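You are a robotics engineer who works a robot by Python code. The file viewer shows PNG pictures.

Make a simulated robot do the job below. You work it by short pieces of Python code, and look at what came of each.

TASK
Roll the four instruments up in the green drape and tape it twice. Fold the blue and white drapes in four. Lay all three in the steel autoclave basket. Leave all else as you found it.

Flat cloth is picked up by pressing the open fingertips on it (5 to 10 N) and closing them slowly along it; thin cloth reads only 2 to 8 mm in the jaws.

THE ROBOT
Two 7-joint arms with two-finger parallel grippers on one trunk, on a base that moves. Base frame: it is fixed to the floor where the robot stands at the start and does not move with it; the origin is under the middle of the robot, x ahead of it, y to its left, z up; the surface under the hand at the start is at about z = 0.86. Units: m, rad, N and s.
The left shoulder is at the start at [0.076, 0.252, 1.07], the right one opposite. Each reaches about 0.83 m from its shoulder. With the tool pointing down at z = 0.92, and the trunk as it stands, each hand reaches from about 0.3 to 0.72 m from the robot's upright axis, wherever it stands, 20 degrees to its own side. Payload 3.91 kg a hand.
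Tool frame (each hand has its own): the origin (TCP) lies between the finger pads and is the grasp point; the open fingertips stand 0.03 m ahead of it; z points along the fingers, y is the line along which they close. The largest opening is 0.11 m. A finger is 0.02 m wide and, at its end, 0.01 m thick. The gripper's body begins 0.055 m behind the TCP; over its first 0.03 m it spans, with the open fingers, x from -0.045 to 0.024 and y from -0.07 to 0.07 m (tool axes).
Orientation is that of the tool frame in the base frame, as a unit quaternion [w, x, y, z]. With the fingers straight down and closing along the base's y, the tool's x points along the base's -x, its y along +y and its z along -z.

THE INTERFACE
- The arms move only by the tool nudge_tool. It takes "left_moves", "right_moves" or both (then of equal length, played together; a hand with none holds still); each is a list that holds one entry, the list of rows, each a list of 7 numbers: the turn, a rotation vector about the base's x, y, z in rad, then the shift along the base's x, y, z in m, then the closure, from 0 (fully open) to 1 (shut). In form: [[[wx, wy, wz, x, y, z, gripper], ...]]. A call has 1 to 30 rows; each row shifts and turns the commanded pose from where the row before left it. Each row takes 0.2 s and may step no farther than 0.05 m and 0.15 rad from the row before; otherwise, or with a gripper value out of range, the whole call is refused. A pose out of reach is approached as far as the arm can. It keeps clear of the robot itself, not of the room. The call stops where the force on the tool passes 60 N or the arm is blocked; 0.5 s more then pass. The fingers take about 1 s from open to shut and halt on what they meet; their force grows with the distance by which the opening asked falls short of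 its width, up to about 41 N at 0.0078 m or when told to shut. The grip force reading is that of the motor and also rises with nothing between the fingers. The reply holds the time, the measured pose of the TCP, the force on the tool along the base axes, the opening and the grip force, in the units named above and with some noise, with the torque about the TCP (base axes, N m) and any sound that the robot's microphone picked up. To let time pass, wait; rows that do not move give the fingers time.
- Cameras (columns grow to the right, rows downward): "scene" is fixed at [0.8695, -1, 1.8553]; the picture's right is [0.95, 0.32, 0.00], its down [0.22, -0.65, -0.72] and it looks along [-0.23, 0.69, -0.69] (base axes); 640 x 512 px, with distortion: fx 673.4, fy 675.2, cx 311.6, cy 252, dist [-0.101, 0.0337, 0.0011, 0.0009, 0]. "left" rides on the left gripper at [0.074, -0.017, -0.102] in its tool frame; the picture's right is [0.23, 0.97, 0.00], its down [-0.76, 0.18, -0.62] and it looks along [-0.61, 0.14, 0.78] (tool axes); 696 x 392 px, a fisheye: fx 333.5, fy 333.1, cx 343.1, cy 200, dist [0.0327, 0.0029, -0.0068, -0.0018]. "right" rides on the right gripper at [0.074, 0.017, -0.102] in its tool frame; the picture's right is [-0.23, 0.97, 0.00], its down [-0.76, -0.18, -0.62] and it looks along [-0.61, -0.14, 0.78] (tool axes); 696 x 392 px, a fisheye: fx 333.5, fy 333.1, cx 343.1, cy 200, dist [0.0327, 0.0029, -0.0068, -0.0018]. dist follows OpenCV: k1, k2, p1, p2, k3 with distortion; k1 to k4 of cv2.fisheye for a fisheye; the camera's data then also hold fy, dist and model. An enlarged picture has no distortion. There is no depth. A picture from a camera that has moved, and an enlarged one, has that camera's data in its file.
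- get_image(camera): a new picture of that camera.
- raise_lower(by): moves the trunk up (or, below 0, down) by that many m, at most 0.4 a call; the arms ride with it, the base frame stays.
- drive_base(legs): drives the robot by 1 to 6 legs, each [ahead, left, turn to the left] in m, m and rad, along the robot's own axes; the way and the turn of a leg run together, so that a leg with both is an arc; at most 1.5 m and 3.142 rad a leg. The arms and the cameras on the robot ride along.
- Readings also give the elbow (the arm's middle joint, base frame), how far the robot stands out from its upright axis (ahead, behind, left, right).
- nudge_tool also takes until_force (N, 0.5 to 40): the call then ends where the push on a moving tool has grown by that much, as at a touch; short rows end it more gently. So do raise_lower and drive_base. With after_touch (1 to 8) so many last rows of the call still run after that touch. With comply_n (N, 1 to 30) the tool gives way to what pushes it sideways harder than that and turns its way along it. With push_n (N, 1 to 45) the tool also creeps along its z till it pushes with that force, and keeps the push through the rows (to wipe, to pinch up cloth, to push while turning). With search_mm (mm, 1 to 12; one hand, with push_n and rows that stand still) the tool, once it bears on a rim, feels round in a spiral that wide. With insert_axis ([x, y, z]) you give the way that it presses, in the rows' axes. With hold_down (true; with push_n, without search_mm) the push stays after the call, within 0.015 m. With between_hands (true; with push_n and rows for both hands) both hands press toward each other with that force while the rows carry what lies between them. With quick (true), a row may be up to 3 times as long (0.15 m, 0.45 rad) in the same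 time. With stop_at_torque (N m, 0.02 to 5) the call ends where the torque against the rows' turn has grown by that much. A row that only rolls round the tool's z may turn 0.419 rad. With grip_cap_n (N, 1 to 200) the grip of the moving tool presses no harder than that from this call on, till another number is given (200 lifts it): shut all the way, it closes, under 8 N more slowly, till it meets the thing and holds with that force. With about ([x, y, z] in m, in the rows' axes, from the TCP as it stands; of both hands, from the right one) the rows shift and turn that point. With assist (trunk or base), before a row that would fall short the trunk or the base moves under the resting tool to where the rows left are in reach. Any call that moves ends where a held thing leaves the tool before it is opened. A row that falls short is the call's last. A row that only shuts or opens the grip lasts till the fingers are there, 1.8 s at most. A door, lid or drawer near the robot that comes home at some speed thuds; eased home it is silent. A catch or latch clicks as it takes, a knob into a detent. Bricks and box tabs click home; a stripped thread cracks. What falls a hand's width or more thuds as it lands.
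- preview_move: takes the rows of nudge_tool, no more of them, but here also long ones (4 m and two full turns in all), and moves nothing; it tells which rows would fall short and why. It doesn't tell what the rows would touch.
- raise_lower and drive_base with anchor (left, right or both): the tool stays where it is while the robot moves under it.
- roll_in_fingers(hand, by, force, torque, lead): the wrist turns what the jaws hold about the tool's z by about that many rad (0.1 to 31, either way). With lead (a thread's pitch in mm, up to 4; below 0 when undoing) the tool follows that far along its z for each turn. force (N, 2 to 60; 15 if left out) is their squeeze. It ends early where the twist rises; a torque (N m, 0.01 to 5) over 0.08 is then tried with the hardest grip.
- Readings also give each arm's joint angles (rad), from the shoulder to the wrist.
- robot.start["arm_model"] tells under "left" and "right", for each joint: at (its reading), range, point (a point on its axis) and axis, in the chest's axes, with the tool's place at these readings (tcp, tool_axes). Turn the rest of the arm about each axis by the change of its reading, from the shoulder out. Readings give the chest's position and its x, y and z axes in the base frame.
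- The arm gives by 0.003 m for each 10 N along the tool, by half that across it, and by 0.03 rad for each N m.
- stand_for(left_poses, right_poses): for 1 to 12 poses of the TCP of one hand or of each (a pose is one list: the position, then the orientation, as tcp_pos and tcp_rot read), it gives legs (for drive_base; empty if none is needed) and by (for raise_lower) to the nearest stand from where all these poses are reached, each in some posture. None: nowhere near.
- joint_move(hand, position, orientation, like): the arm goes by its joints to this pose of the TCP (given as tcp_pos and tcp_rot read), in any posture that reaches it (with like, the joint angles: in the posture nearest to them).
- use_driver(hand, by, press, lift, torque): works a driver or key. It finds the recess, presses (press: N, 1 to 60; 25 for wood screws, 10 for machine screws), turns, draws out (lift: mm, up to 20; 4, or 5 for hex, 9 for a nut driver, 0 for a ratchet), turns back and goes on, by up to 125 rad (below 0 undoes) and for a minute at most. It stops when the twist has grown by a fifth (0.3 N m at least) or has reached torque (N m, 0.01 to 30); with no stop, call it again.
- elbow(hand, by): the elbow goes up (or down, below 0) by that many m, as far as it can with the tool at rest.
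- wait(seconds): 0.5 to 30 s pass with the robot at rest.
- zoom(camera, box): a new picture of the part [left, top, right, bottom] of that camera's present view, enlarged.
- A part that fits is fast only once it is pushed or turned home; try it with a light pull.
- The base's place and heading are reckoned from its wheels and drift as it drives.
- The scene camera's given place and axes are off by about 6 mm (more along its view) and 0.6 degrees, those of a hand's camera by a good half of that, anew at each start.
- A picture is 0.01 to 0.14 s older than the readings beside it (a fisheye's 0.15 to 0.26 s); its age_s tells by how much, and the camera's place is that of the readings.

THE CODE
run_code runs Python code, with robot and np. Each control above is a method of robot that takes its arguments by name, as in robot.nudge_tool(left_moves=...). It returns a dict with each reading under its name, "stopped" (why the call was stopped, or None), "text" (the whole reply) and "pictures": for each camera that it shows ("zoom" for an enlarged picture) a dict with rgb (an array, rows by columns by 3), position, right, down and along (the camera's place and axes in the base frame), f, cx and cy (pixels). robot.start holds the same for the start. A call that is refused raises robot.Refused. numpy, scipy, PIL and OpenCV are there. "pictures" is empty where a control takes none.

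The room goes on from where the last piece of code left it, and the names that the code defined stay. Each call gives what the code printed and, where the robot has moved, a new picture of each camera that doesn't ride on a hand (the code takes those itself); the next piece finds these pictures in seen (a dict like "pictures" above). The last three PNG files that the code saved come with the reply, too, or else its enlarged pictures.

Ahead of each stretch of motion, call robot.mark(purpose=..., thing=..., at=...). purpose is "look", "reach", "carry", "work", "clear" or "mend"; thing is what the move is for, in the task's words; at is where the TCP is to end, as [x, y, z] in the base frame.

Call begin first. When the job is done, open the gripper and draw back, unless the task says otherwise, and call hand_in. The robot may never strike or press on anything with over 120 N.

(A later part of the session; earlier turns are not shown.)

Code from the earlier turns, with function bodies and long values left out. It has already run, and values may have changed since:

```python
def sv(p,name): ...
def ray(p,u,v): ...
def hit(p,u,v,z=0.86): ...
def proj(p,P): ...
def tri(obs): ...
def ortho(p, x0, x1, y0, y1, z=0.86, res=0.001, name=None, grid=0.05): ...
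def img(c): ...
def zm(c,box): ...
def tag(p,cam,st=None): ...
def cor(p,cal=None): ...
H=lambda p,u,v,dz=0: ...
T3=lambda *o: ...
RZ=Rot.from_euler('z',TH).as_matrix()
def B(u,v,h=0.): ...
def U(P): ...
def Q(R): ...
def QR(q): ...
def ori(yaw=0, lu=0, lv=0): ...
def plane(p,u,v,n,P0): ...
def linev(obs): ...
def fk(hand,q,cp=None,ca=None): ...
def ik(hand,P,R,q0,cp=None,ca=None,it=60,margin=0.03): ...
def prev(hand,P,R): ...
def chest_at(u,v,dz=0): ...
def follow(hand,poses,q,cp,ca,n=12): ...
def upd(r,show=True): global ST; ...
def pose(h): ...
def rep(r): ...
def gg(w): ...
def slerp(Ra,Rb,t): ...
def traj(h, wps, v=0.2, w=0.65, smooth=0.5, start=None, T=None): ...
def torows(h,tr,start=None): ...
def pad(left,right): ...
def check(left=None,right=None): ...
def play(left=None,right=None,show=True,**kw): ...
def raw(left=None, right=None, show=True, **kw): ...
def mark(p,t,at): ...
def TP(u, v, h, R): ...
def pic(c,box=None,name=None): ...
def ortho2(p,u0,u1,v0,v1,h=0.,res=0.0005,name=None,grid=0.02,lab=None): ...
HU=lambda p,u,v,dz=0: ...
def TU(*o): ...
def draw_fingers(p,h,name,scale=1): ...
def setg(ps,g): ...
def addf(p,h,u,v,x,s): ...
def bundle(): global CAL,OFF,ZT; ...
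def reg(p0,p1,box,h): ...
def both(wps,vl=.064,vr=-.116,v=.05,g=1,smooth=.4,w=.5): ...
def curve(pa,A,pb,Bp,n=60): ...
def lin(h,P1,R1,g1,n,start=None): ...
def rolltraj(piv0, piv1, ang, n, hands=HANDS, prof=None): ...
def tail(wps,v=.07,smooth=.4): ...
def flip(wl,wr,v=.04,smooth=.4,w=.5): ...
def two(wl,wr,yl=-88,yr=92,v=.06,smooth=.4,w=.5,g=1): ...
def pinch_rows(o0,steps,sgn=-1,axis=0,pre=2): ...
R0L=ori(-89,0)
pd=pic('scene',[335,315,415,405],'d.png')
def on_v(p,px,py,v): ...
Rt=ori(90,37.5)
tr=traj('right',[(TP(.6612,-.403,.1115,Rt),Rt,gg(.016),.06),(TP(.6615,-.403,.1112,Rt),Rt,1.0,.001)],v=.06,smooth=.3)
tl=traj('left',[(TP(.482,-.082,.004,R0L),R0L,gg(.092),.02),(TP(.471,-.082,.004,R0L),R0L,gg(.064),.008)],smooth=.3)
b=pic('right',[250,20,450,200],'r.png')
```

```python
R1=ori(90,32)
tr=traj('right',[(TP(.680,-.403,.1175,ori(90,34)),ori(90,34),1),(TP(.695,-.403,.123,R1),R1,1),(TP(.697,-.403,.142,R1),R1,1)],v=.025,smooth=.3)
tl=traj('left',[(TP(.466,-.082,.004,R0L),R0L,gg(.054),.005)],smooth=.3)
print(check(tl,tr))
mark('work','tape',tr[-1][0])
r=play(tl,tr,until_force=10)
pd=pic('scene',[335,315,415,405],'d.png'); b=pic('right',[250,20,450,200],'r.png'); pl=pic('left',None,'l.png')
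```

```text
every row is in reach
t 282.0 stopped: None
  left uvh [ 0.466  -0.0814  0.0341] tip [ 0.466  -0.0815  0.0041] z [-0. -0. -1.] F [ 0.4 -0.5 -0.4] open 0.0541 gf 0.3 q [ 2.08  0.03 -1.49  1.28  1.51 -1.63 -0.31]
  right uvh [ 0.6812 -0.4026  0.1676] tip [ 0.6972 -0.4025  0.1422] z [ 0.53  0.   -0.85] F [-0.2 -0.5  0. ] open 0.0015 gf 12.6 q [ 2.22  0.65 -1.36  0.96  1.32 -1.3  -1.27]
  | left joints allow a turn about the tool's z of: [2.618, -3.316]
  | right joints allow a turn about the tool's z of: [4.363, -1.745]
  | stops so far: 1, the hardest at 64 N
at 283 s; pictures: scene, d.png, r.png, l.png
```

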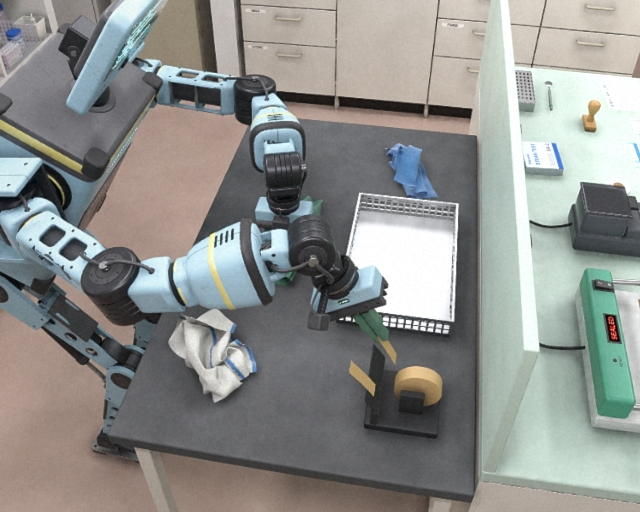

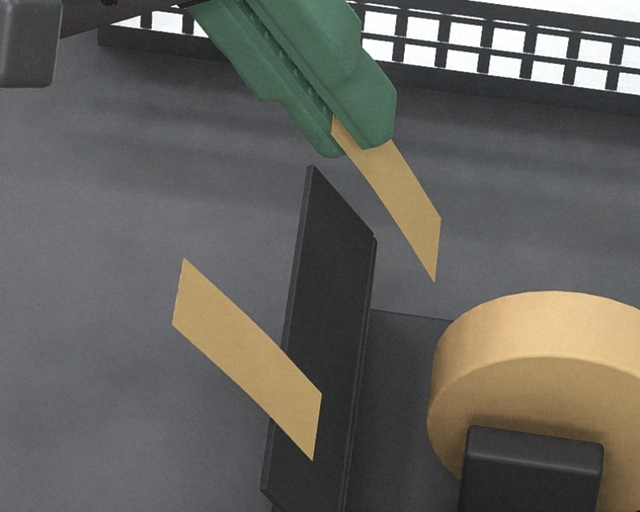

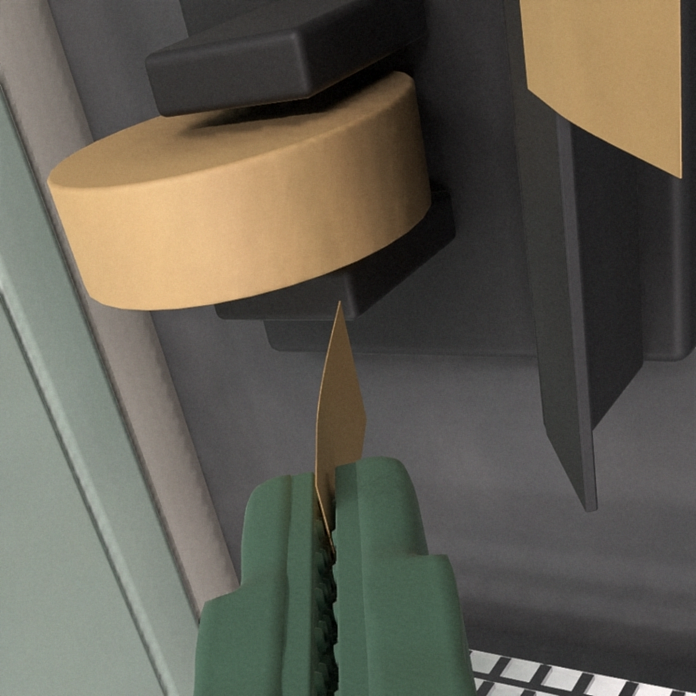

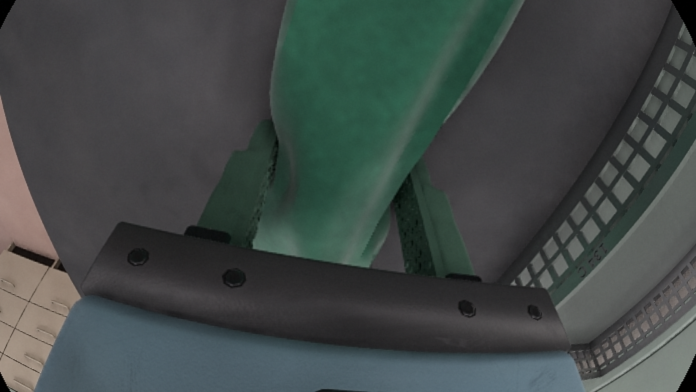

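```python
print('free end',TU((pd,436,282),(b,339,301)),TU((pd,441,218),(b,366,422)),'held end',TU((pd,331,131),(b,334,552)))
Rl=ori(90,55)
tr=traj('right',[(TP(.680,-.395,.175,ori(90,36)),ori(90,36),1,.1),(TP(.54,-.28,.15,ori(90,48)),ori(90,48),1),(TP(.45,-.20,.105,Rl),Rl,1)],v=.18,smooth=.5)
tl=traj('left',[(TP(.474,-.082,.005,R0L),R0L,gg(.082),.015),(TP(.474,-.080,.06,R0L),R0L,gg(.084),.08),(TP(.485,-.05,.10,R0L),R0L,gg(.05),.1)],smooth=.4)
print(len(tl),len(tr),check(tl,tr))
mark('carry','tape',tr[-1][0])
r=play(tl,tr)
ps=pic('scene',[245,190,345,295],'s.png'); pl=pic('left',None,'l.png'); pr=pic('right',None,'r.png')
```

```text
free end (array([ 0.7237, -0.4165,  0.0951]), array([0.0012, 0.0012])) (array([ 0.7233, -0.3927,  0.0955]), array([0.001, 0.001])) held end (array([ 0.6897, -0.4095,  0.1535]), array([0.0018, 0.0018]))
11 14 every row is in reach
t 285.9 stopped: None
  left uvh [ 0.4846 -0.0508  0.129 ] tip [ 0.4846 -0.0507  0.099 ] z [-0.  0. -1.] F [-0.1 -0.1 -0.6] open 0.0557 gf 0.0 q [ 2.23  0.06 -1.41  1.21  1.61 -1.77 -0.39]
  right uvh [ 0.4259 -0.1999  0.1225] tip [ 0.4504 -0.1998  0.1051] z [ 0.81  0.   -0.58] F [-0.2 -0.4  0.2] open 0.0015 gf 13.1 q [ 2.1   0.83 -1.49  2.44  0.66 -1.63 -0.02]
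  | left joints allow a turn about the tool's z of: [2.618, -3.316]
  | right joints allow a turn about the tool's z of: [3.84, -3.491]
  | stops so far: 1, the hardest at 64 N
at 286 s; pictures: scene, s.png, l.png, r.png
```

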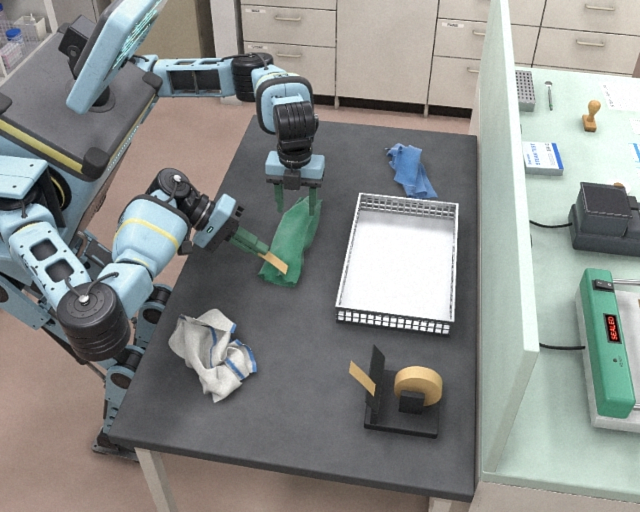

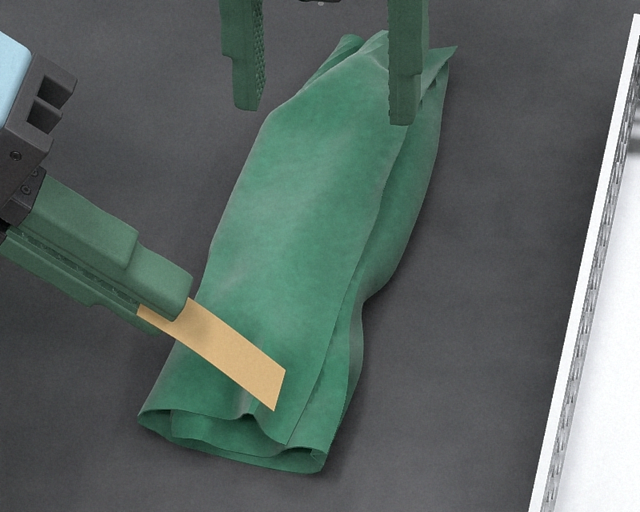

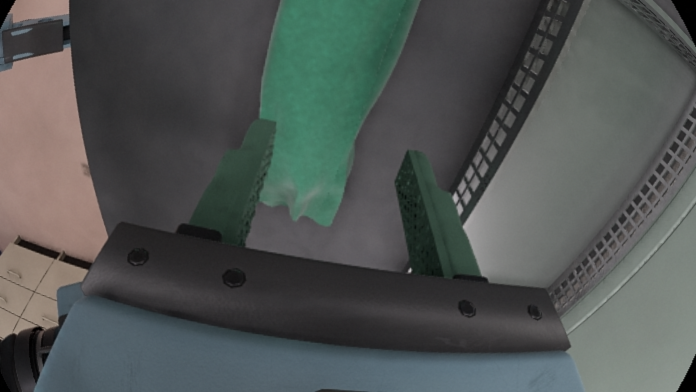

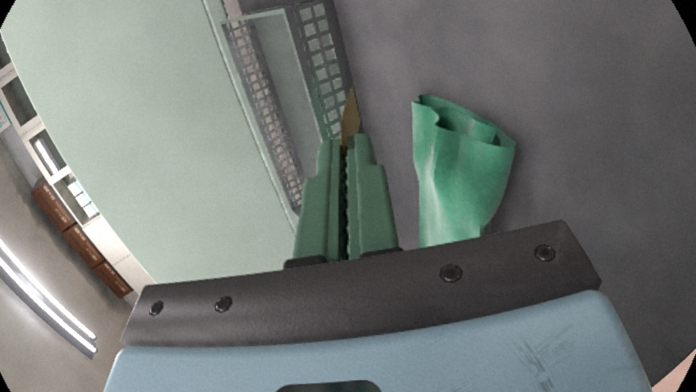

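```python
a=pic('left',[220,0,460,240],'l.png'); b=pic('right',[320,70,540,260],'r.png'); p2=pic('scene',[255,195,335,290],'s.png')
```

```text
at 286 s; pictures: l.png, r.png, s.png
```

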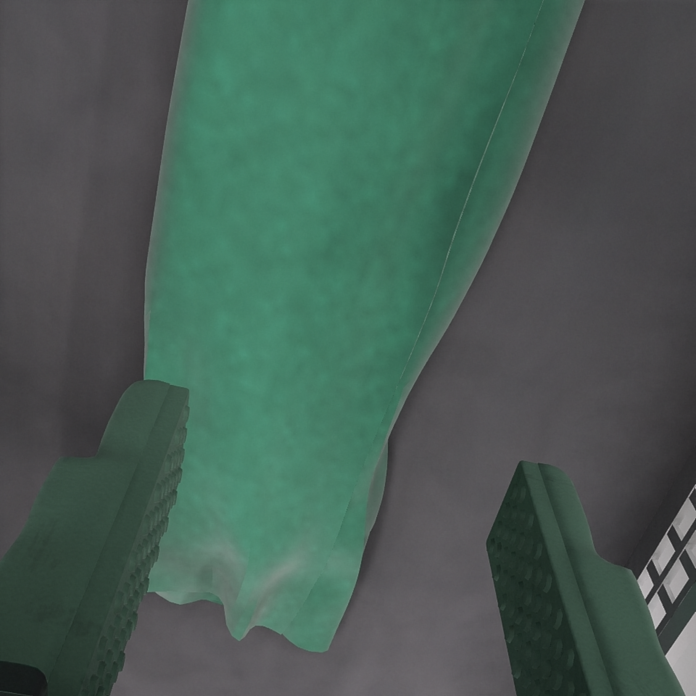

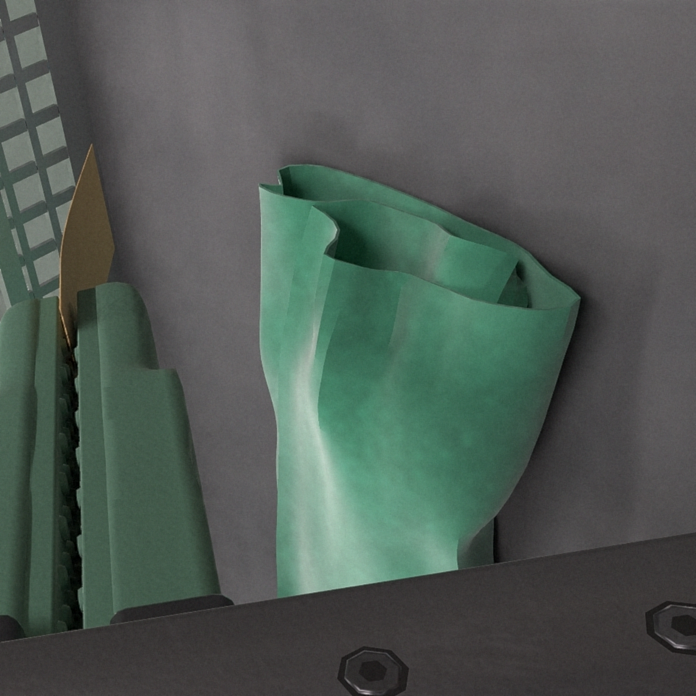

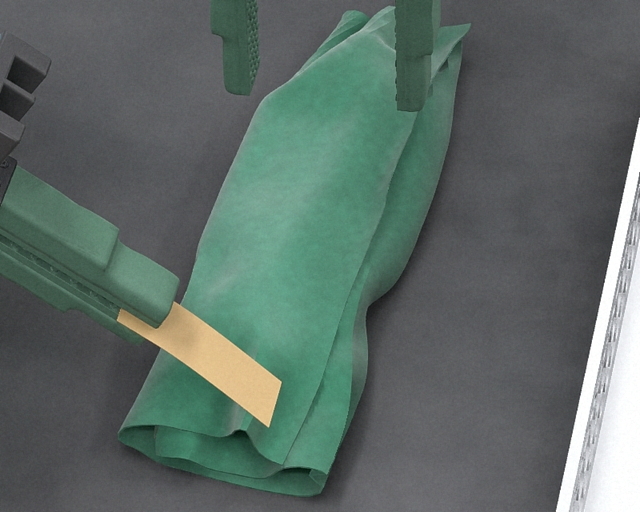

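```python
seamS=[(283,465),(303,425),(322,380),(335,335),(350,295),(368,250),(385,205),(392,175),(405,140),(416,112)]
curve(a,[(541,5),(505,100),(468,200),(437,290),(408,370),(380,440),(345,520),(318,575)],p2,seamS)
for p in[(582,5),(545,110),(505,210),(455,310),(410,390),(387,445),(383,500),(360,570)]: print('rear',HU(a,*p,.015))
for p in[(188,5),(168,130),(147,280),(145,360)]: print('front',HU(a,*p,.016))
for p in[(367,310),(400,275),(425,210),(450,135),(462,60),(362,385)]: print('rear S',HU(p2,*p,.012))
print('strip end',TU((p2,269,427),(b,91,144)),TU((p2,282,381),(b,115,252)),'held',TU((p2,117,321),(b,72,352)))
```

```text
(541, 5) [416. 112.] [0.5054 0.022  0.0258] err 0.0000
(505, 100) [406. 139.] [0.5041 0.0045 0.0258] err 0.0001
(468, 200) [393. 172.] [ 0.5029 -0.0164  0.0256] err 0.0002
(437, 290) [383. 209.] [ 0.5027 -0.0382  0.024 ] err 0.0000
(408, 370) [370. 244.] [ 0.5014 -0.0599  0.0243] err 0.0002
(380, 440) [356. 279.] [ 0.4998 -0.0814  0.0246] err 0.0001
(345, 520) [335. 336.] [ 0.497  -0.1117  0.0216] err 0.0001
(318, 575) [316. 395.] [ 0.4945 -0.139   0.0154] err 0.0000
rear [0.5158 0.0241 0.015 ]
rear [0.5156 0.0039 0.015 ]
rear [ 0.5144 -0.0183  0.015 ]
rear [ 0.5103 -0.0447  0.015 ]
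rear [ 0.5053 -0.0692  0.015 ]
rear [ 0.5037 -0.0874  0.015 ]
rear [ 0.5076 -0.1059  0.015 ]
rear [ 0.5074 -0.1338  0.015 ]
front [0.4347 0.0035 0.016 ]
front [ 0.433  -0.0211  0.016 ]
front [ 0.4315 -0.0566  0.016 ]
front [ 0.4329 -0.0784  0.016 ]
rear S [ 0.5045 -0.0851  0.012 ]
rear S [ 0.5137 -0.0627  0.012 ]
rear S [ 0.5168 -0.0224  0.012 ]
rear S [0.519  0.0258 0.012 ]
rear S [0.5157 0.0754 0.012 ]
rear S [ 0.5104 -0.1273  0.012 ]
strip end (array([ 0.4933, -0.2124,  0.0687]), array([0.0011, 0.0011])) (array([ 0.4931, -0.1878,  0.0685]), array([0.0009, 0.0009])) held (array([ 0.4392, -0.2083,  0.1126]), array([0.0014, 0.0014]))
at 286 s; pictures: none, as the robot has not moved
```

```python
RLp=ori(-89,-6,-8)
tr=traj('right',[(TP(.468,-.095,.085,Rl),Rl,1,.10),(TP(.471,-.085,.066,Rl),Rl,1,.05),(TP(.473,-.085,.038,Rl),Rl,1,.035)],smooth=.4)
tl=traj('left',[(TP(.505,-.045,.10,RLp),RLp,1,.016),(TP(.500,-.075,.085,RLp),RLp,1,.05),(TP(.496,-.085,.055,RLp),RLp,1,.05)],smooth=.4)
print(len(tl),len(tr),check(tl,tr))
mark('carry','tape',tr[-1][0])
r=play(tl,tr)
ps=pic('scene',[255,200,335,290],'s.png'); a=pic('left',[220,20,460,240],'l.png'); b=pic('right',[260,20,480,240],'r.png')
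```

```text
17 14 every row is in reach
t 289.7 stopped: None
  left uvh [ 0.4995 -0.0801  0.0848] tip [ 0.4963 -0.0844  0.0553] z [-0.1  -0.14 -0.98] F [-0.2  0.5 -0.8] open 0.0 gf 4.6 q [ 2.13  0.   -1.38  1.05  1.65 -1.67 -0.48]
  right uvh [ 0.4479 -0.0852  0.055 ] tip [ 0.4725 -0.0854  0.0378] z [ 0.82 -0.   -0.57] F [-0.3 -0.3  0.1] open 0.0015 gf 12.7 q [ 2.    0.42 -1.63  2.18  0.47 -1.71  0.13]
  | left joints allow a turn about the tool's z of: [2.443, -3.491]
  | right joints allow a turn about the tool's z of: [4.189, -4.014]
  | stops so far: 1, the hardest at 64 N
at 290 s; pictures: scene, s.png, l.png, r.png
```

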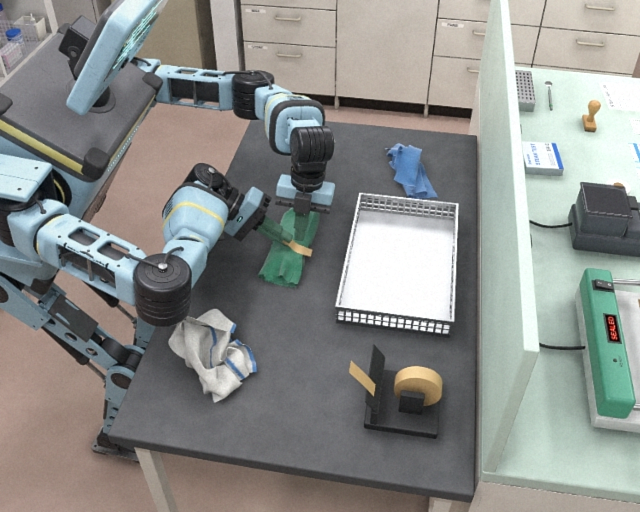

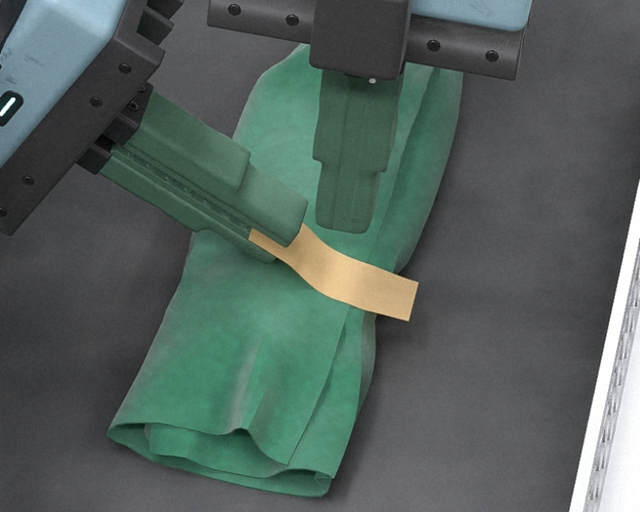

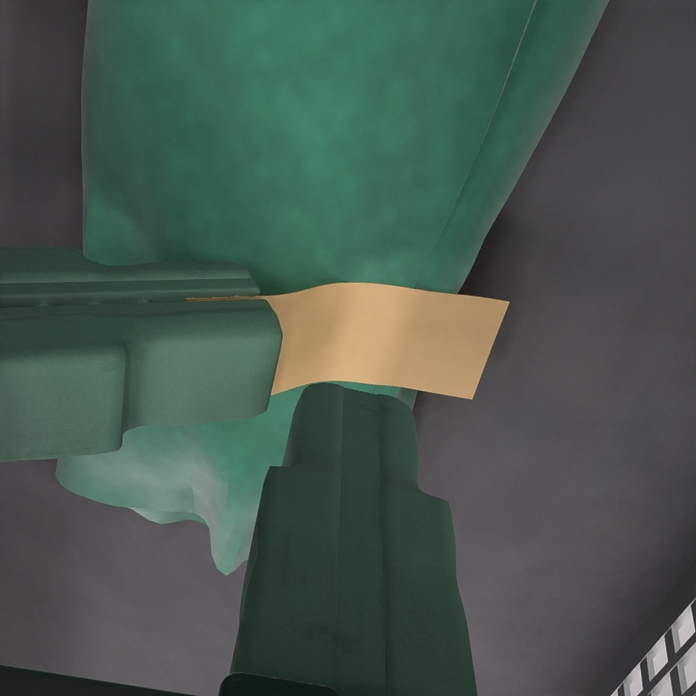

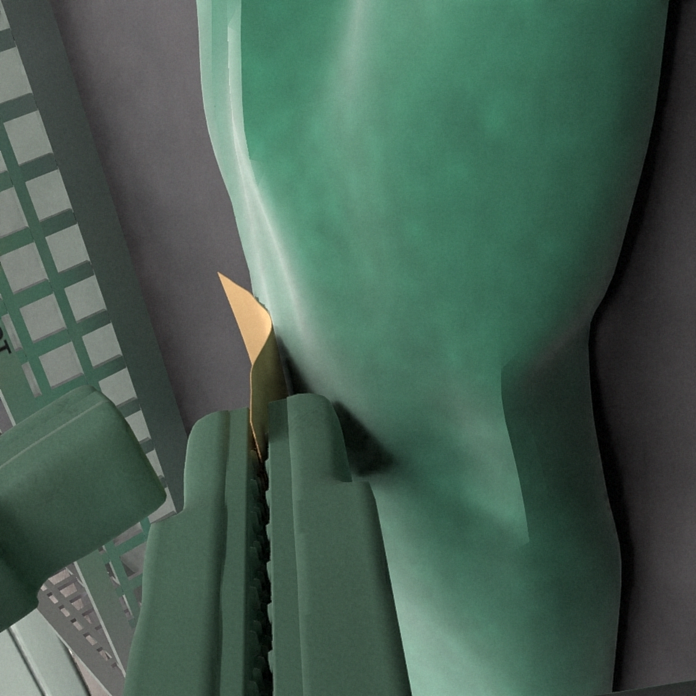

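```python
print('end',TU((ps,418,282),(a,509,302)),TU((ps,409,321),(a,472,399)),TU((ps,409,321),(b,218,272)))
curve(a,[(300,292),(350,283),(415,287),(460,293)],ps,[(300,223),(315,236),(335,251),(370,264),(400,275),(418,282)])
curve(a,[(480,160),(447,230),(420,280)],ps,[(372,258),(385,200),(398,150),(410,115)])
for p in[(88,20),(83,140),(85,250)]: print('front',HU(a,*p,.016))
```

```text
end (array([ 0.5208, -0.0727,  0.0117]), array([0.0001, 0.0001])) (array([ 0.5215, -0.0962,  0.0135]), array([0.0001, 0.0001])) (array([ 0.5217, -0.0985,  0.0142]), array([0.0011, 0.0011]))
(300, 292) [311. 232.] [ 0.4803 -0.0732  0.0315] err 0.0002
(350, 283) [333. 250.] [ 0.4887 -0.0728  0.0235] err 0.0001
(415, 287) [367. 263.] [ 0.5012 -0.0723  0.0182] err 0.0000
(460, 293) [390. 271.] [ 0.5103 -0.0722  0.0151] err 0.0001
(480, 160) [389. 186.] [ 0.5041 -0.0416  0.0306] err 0.0000
(447, 230) [379. 227.] [ 0.5032 -0.0572  0.0235] err 0.0001
(420, 280) [372. 258.] [ 0.5022 -0.0701  0.0189] err 0.0005
front [ 0.4342 -0.0446  0.016 ]
front [ 0.4335 -0.065   0.016 ]
front [ 0.4342 -0.0872  0.016 ]
at 290 s; pictures: none, as the robot has not moved
```

```python
P,R=pose('right'); up=-R[:,1] if (-R[:,1])[2]>0 else R[:,1]
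tr=traj('right',[(P+up*.005,R,gg(.013),.01),(P+up*.006-R[:,2]*.026,R,gg(.013),.04)],smooth=.3)
tr=[(p,r_,gg(.013)) for p,r_,g in tr]
mark('clear','tape',tr[-1][0])
r=play(None,tr)
ps=pic('scene',[255,200,335,290],'s.png'); a=pic('left',[220,20,460,240],'l.png'); b=pic('right',[260,20,480,240],'r.png')
```

```text
t 291.8 stopped: None
  left uvh [ 0.4995 -0.0801  0.0852] tip [ 0.4963 -0.0844  0.0557] z [-0.1  -0.14 -0.98] F [-0.3  0.6 -0.8] open 0.0 gf 4.7 q [ 2.13  0.   -1.38  1.05  1.65 -1.67 -0.48]
  right uvh [ 0.4304 -0.0853  0.0744] tip [ 0.4551 -0.0854  0.0574] z [ 0.82 -0.   -0.57] F [ 0.2 -0.1 -0.1] open 0.0125 gf 0.1 q [ 2.02  0.42 -1.6   2.24  0.51 -1.78  0.14]
  | right joints allow a turn about the tool's z of: [4.189, -4.014]
  | stops so far: 1, the hardest at 64 N
at 292 s; pictures: scene, s.png, l.png, r.png
```

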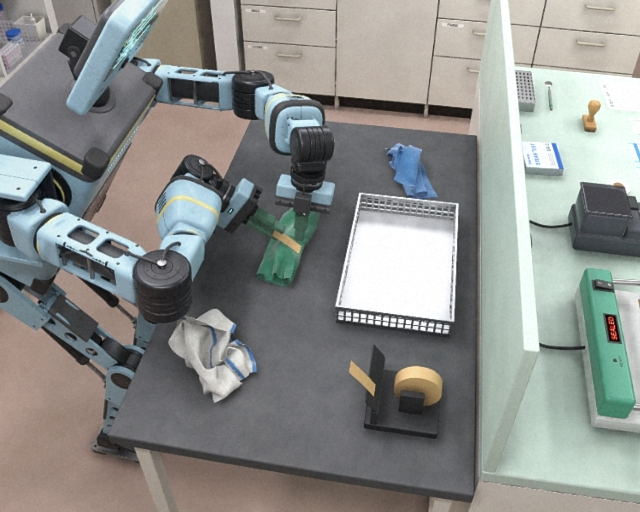

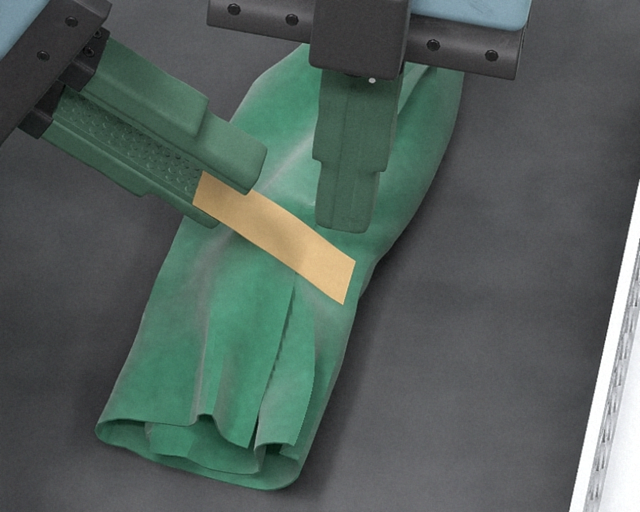

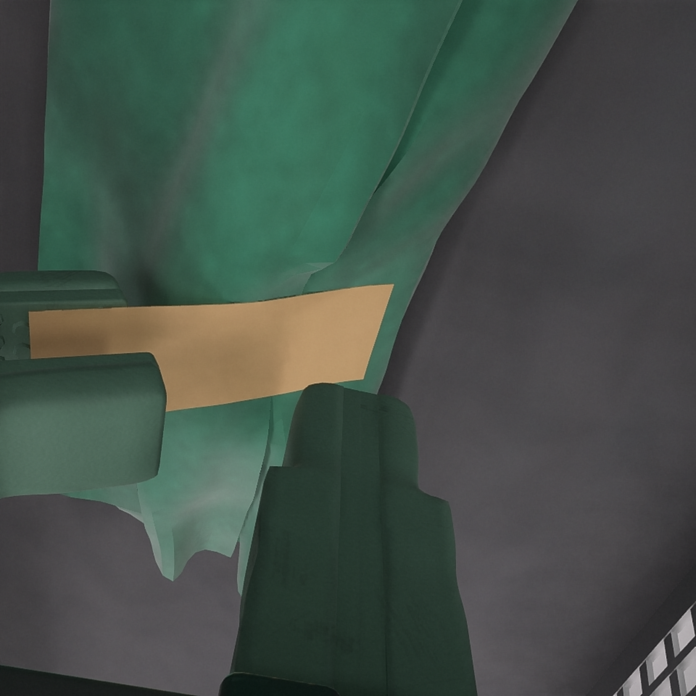

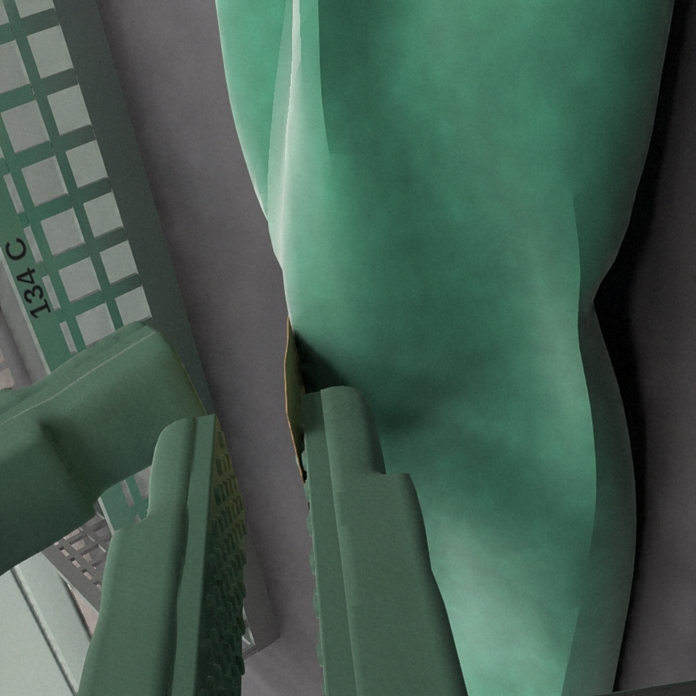

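```python
print('end',TU((ps,356,262),(a,394,284)),TU((ps,344,304),(a,363,379)),'held',TU((ps,203,171),(a,29,311)))
curve(a,[(130,307),(200,304),(260,300),(310,291),(350,287)],ps,[(250,189),(280,210),(310,231),(335,249),(356,262)])
print('seam at tape, right side',TU((ps,294,283),(a,274,396)))
for p in[(570,5),(490,150),(440,235),(405,310),(380,385)]: print('rear',HU(a,*p,.012))
for p in[(48,20),(43,140),(38,260)]: print('front',HU(a,*p,.016))
p2=pic('scene',[270,225,315,262],'s.png')
```

```text
end (array([ 0.4971, -0.073 ,  0.0187]), array([0., 0.])) (array([ 0.4969, -0.0963,  0.0186]), array([0.0002, 0.0002])) held (array([ 0.4407, -0.0755,  0.0586]), array([0., 0.]))
(130, 307) [250. 189.] [ 0.4564 -0.0739  0.0511] err 0.0015
(200, 304) [269. 202.] [ 0.4649 -0.0737  0.0448] err 0.0002
(260, 300) [294. 220.] [ 0.4742 -0.0739  0.0375] err 0.0000
(310, 291) [315. 235.] [ 0.482  -0.0732  0.0305] err 0.0001
(350, 287) [334. 248.] [ 0.4889 -0.0731  0.0247] err 0.0001
seam at tape, right side (array([ 0.4793, -0.0995,  0.0295]), array([0.0003, 0.0003]))
rear [ 0.5112 -0.0213  0.012 ]
rear [ 0.5068 -0.046   0.012 ]
rear [ 0.5031 -0.0637  0.012 ]
rear [ 0.5011 -0.0813  0.012 ]
rear [ 0.501 -0.101  0.012]
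front [ 0.427  -0.0468  0.016 ]
front [ 0.4257 -0.0676  0.016 ]
front [ 0.4241 -0.093   0.016 ]
at 292 s; pictures: s.png
```

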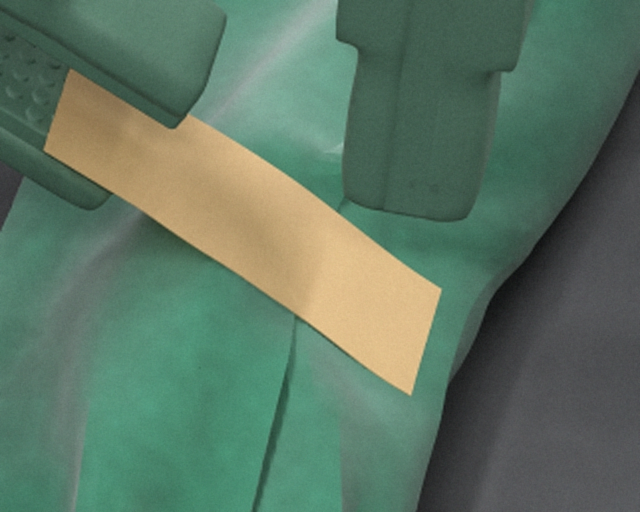

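```python
RLp=ori(-89,-4,0); Rl2=ori(90,48)
tl=traj('left',[(TP(.489,-.085,.036,RLp),RLp,1,.03),(TP(.489,-.085,.002,RLp),RLp,1,.022)],smooth=.2)
tr=traj('right',[(TP(.457,-.085,.052,Rl),Rl,gg(.013),.008),(TP(.460,-.085,.037,ori(90,52)),ori(90,52),gg(.013),.015)],smooth=.2)
print(len(tl),len(tr),check(tl,tr))
mark('work','tape',tl[-1][0])
r=play(tl,tr,until_force=6)
ps=pic('scene',[255,200,335,290],'s.png'); a=pic('left',[220,20,460,240],'l.png'); b=pic('right',[260,20,480,240],'r.png')
```

```text
13 10 every row is in reach
t 294.4 stopped: stopped in row 10 (left hand): the force on the tool changed by as much as was asked; the commanded pose now lies on the row's line, as far along as the tool got
  left uvh [ 0.4908 -0.0853  0.0536] tip [ 0.4888 -0.0854  0.0237] z [-0.07 -0.   -1.  ] F [-0.5  0.1  0.7] open 0.0 gf 4.2 q [ 2.12 -0.05 -1.46  1.05  1.57 -1.69 -0.44]
  right uvh [ 0.4355 -0.0845  0.0603] tip [ 0.4593 -0.0845  0.0421] z [ 0.79  0.   -0.61] F [ 0.2 -0.2 -0.4] open 0.0125 gf 0.3 q [ 2.02  0.42 -1.6   2.21  0.55 -1.74  0.14]
  | left joints allow a turn about the tool's z of: [2.443, -3.316]
  | right joints allow a turn about the tool's z of: [4.189, -4.014]
  | stops so far: 1, the hardest at 64 N
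  | stopped in row 10 (left hand): the force on the tool changed by as much as was asked; the commanded pose now lies on the row's line, as far along as the tool got
at 295 s; pictures: scene, s.png, l.png, r.png
```

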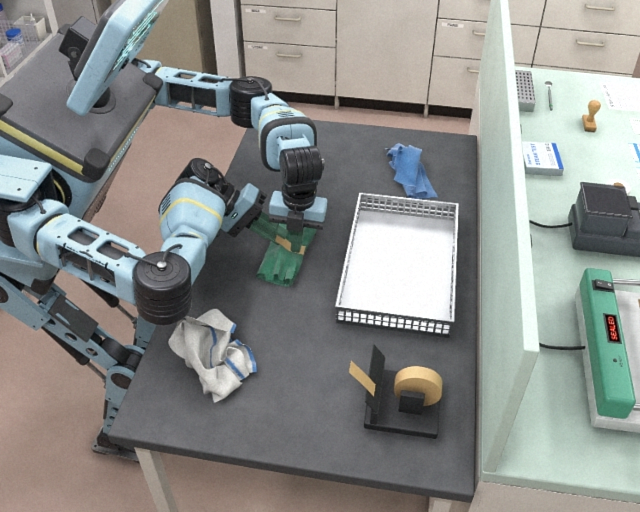

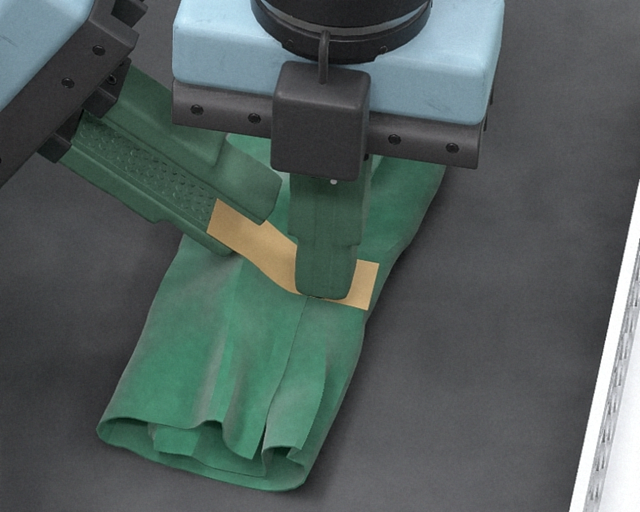

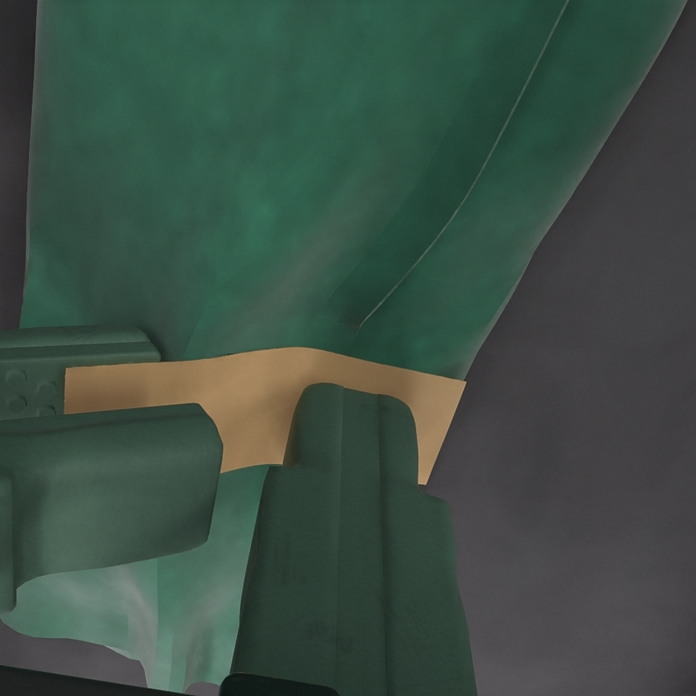

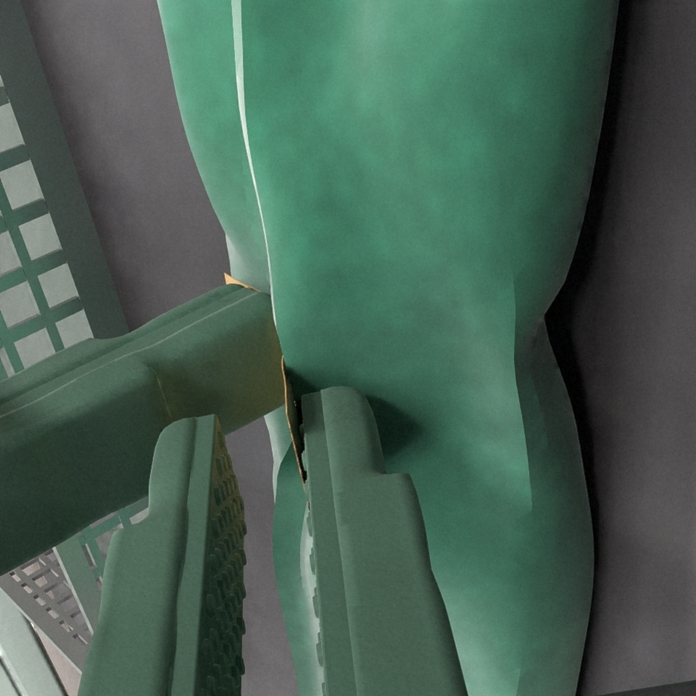

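```python
r=raw(left=[[0,0,0,0,0,0,1.0]]*3,push_n=9,hold_down=True)
tr=traj('right',[(TP(.447,-.085,.040,ori(90,47)),ori(90,47),gg(.013),.02),(TP(.428,-.085,.041,ori(90,40)),ori(90,40),gg(.013),.025)],smooth=.2)
mark('clear','tape',tr[-1][0])
r=play(None,tr,until_force=7)
ps=pic('scene',[255,200,335,290],'s.png'); a=pic('left',[220,20,460,240],'l.png'); b=pic('right',[260,20,480,240],'r.png')
```

```text
t 295.3 stopped: None
  left uvh [ 0.4905 -0.0855  0.0529] tip [ 0.4885 -0.0856  0.023 ] z [-0.07 -0.   -1.  ] F [-0.8  0.5  9.8] open 0.0 gf 4.5 q [ 2.11 -0.05 -1.46  1.05  1.57 -1.69 -0.44]
  right uvh [ 0.4346 -0.0847  0.0605] tip [ 0.4583 -0.0847  0.0421] z [ 0.79 -0.   -0.61] F [ 0.8 -0.2 -0.9] open 0.0125 gf 0.0 q [ 2.02  0.42 -1.6   2.2   0.56 -1.74  0.13]
  | left joints allow a turn about the tool's z of: [2.443, -3.316]
  | stops so far: 1, the hardest at 64 N
t 297.5 stopped: None
  left uvh [ 0.4905 -0.0853  0.0459] tip [ 0.4886 -0.0854  0.016 ] z [-0.06 -0.   -1.  ] F [0.6 0.1 8.1] open 0.0 gf 4.2 q [ 2.1  -0.05 -1.46  1.06  1.56 -1.68 -0.44]
  right uvh [ 0.4087 -0.0848  0.0636] tip [ 0.428  -0.0847  0.0406] z [ 0.64  0.   -0.77] F [-0.2 -0.4 -0.1] open 0.0125 gf 0.1 q [ 2.01  0.42 -1.48  2.21  0.82 -1.77  0.1 ]
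  | right joints allow a turn about the tool's z of: [3.142, -3.665]
  | stops so far: 1, the hardest at 64 N
at 297 s; pictures: scene, s.png, l.png, r.png
```

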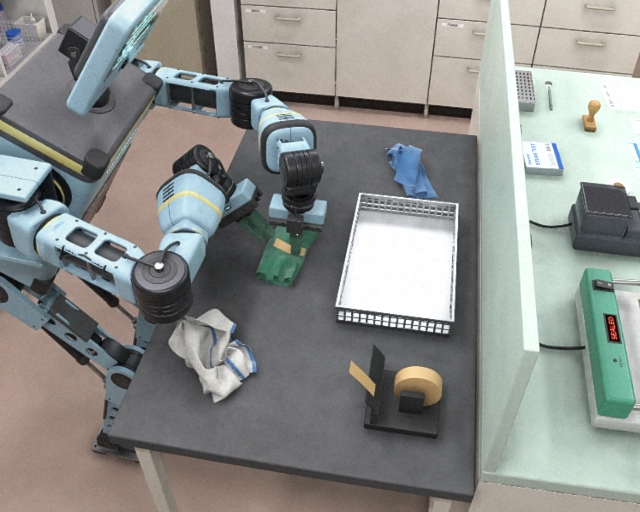

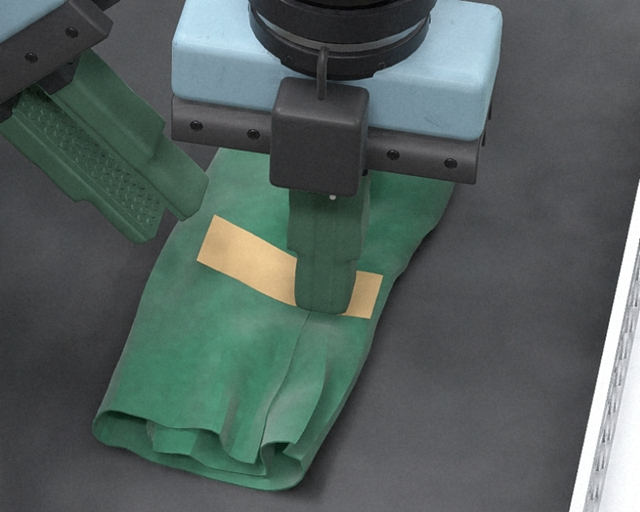

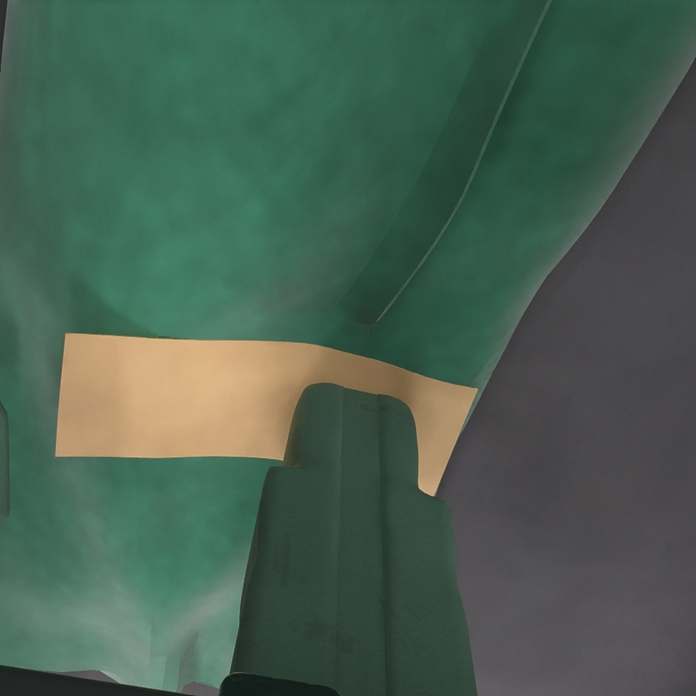

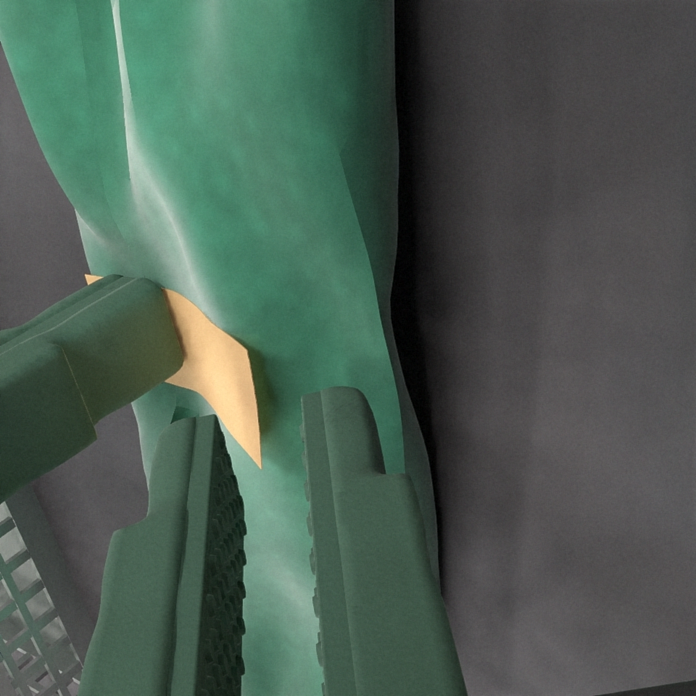

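```python
print('front end',TU((ps,215,215),(a,66,333)),TU((ps,197,261),(a,56,456)),'rear end',TU((ps,383,275),(a,478,389)))
Rt=ori(90,37.5); pre=TP(.6307,-.453,.151,Rt)
tr=traj('right',[(TP(.420,-.11,.09,ori(90,40)),ori(90,40),gg(.016),.12),(TP(.53,-.33,.17,Rt),Rt,gg(.024),.25),(pre,Rt,gg(.026),.2)],smooth=.5)
RV=ori(-89,0)
tl=traj('left',[(TP(.489,-.085,.040,RLp),RLp,1,.04),(TP(.475,-.085,.042,RV),RV,1,.018),(TP(.457,-.085,.040,RV),RV,1,.03),(TP(.457,-.085,.028,RV),RV,1,.03)],smooth=.3)
print(len(tl),len(tr),check(tl,tr))
mark('reach','tape',pre)
r=play(tl,tr)
a=pic('left',[220,20,460,240],'l.png'); b=pic('right',[270,0,420,150],'r.png')
```

```text
front end (array([ 0.4432, -0.0708,  0.0326]), array([0.0004, 0.0004])) (array([ 0.4415, -0.0945,  0.0302]), array([0.0005, 0.0005])) rear end (array([ 0.5076, -0.0719,  0.0126]), array([0.0004, 0.0004]))
15 15 every row is in reach
t 300.9 stopped: None
  left uvh [ 0.4571 -0.0853  0.0537] tip [ 0.4569 -0.0851  0.0237] z [-0.01  0.   -1.  ] F [ 0.2 -0.3 -1. ] open 0.0 gf 4.4 q [ 2.11  0.02 -1.46  1.29  1.53 -1.68 -0.28]
  right uvh [ 0.6128 -0.4529  0.175 ] tip [ 0.6311 -0.4529  0.1512] z [ 0.61  0.   -0.79] F [-0.1 -0.3  0.1] open 0.0266 gf 0.3 q [ 2.15  0.97 -1.26  1.39  1.27 -1.29 -1.17]
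  | left joints allow a turn about the tool's z of: [2.618, -3.316]
  | right joints allow a turn about the tool's z of: [4.189, -1.745]
  | stops so far: 1, the hardest at 64 N
at 301 s; pictures: scene, l.png, r.png
```

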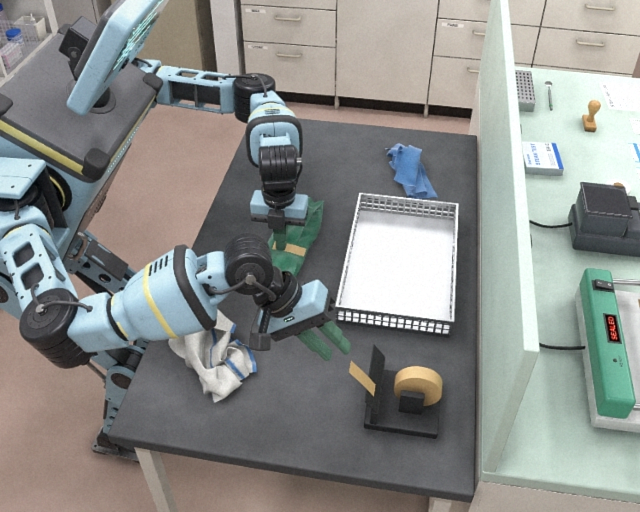

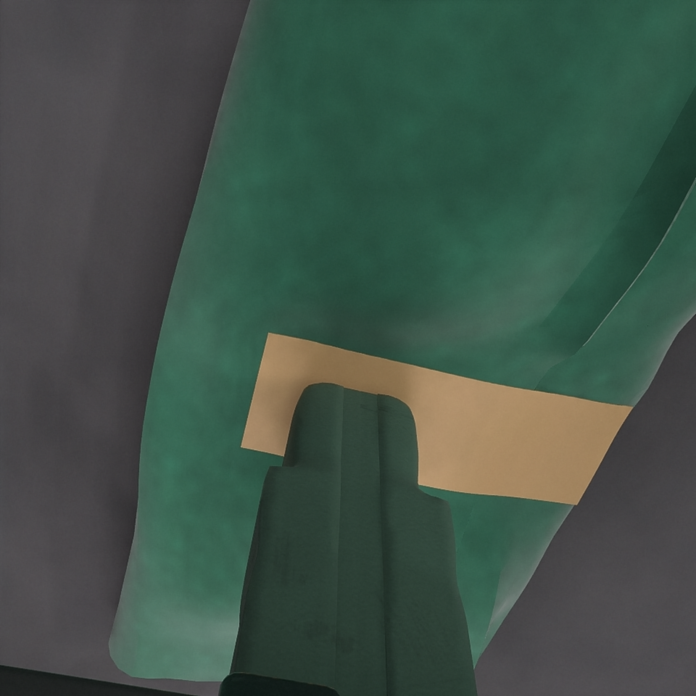

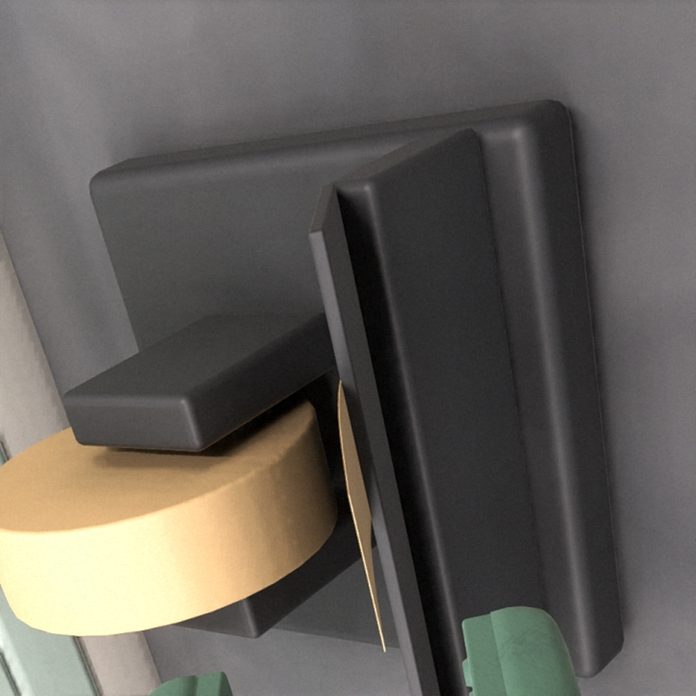

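```python
mark('work','tape',TP(.453,-.085,.015,RV))
r=play(traj('left',[(TP(.453,-.085,.003,RV),RV,1,.025)],smooth=.2),None,until_force=6)
a=pic('left',[220,20,460,240],'l0.png')
P,R=pose('left'); h0=U(P)[2]-.03
tl=traj('left',[(TP(.453,-.085,.038,RV),RV,1,.06),(TP(.499,-.085,.038,RV),RV,1,.08),(TP(.499,-.085,.028,RV),RV,1,.04)],smooth=.3)
r=play(tl,None)
a=pic('left',[220,20,460,240],'l.png'); ps=pic('scene',[255,200,335,290],'s.png')
```

```text
t 302.1 stopped: stopped in row 3 (left hand): the force on the tool changed by as much as was asked; the commanded pose now lies on the row's line, as far along as the tool got
  left uvh [ 0.4563 -0.0856  0.052 ] tip [ 0.4561 -0.0854  0.022 ] z [-0.01  0.   -1.  ] F [ 0.5 -0.2  0.5] open 0.0 gf 4.3 q [ 2.1   0.02 -1.45  1.3   1.52 -1.68 -0.27]
  right uvh [ 0.6123 -0.4528  0.1749] tip [ 0.6306 -0.4528  0.1511] z [ 0.61  0.   -0.79] F [-0.4 -0.4  0.3] open 0.0266 gf 0.0 q [ 2.15  0.98 -1.26  1.39  1.27 -1.29 -1.16]
  | left joints allow a turn about the tool's z of: [2.618, -3.316]
  | stops so far: 1, the hardest at 64 N
  | stopped in row 3 (left hand): the force on the tool changed by as much as was asked; the commanded pose now lies on the row's line, as far along as the tool got
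t 303.9 stopped: None
  left uvh [ 0.4991 -0.0844  0.0576] tip [ 0.4992 -0.0845  0.0276] z [ 0. -0. -1.] F [-0.  -0.2 -0.5] open 0.0 gf 4.4 q [ 2.11 -0.04 -1.44  1.08  1.5  -1.68 -0.43]
  right uvh [ 0.6125 -0.4529  0.1749] tip [ 0.6308 -0.4528  0.1511] z [ 0.61  0.   -0.79] F [-0.4 -0.4  0.3] open 0.0266 gf 0.1 q [ 2.15  0.98 -1.26  1.39  1.27 -1.29 -1.16]
  | left joints allow a turn about the tool's z of: [2.443, -3.491]
  | stops so far: 1, the hardest at 64 N
at 304 s; pictures: scene, l0.png, l.png, s.png
```

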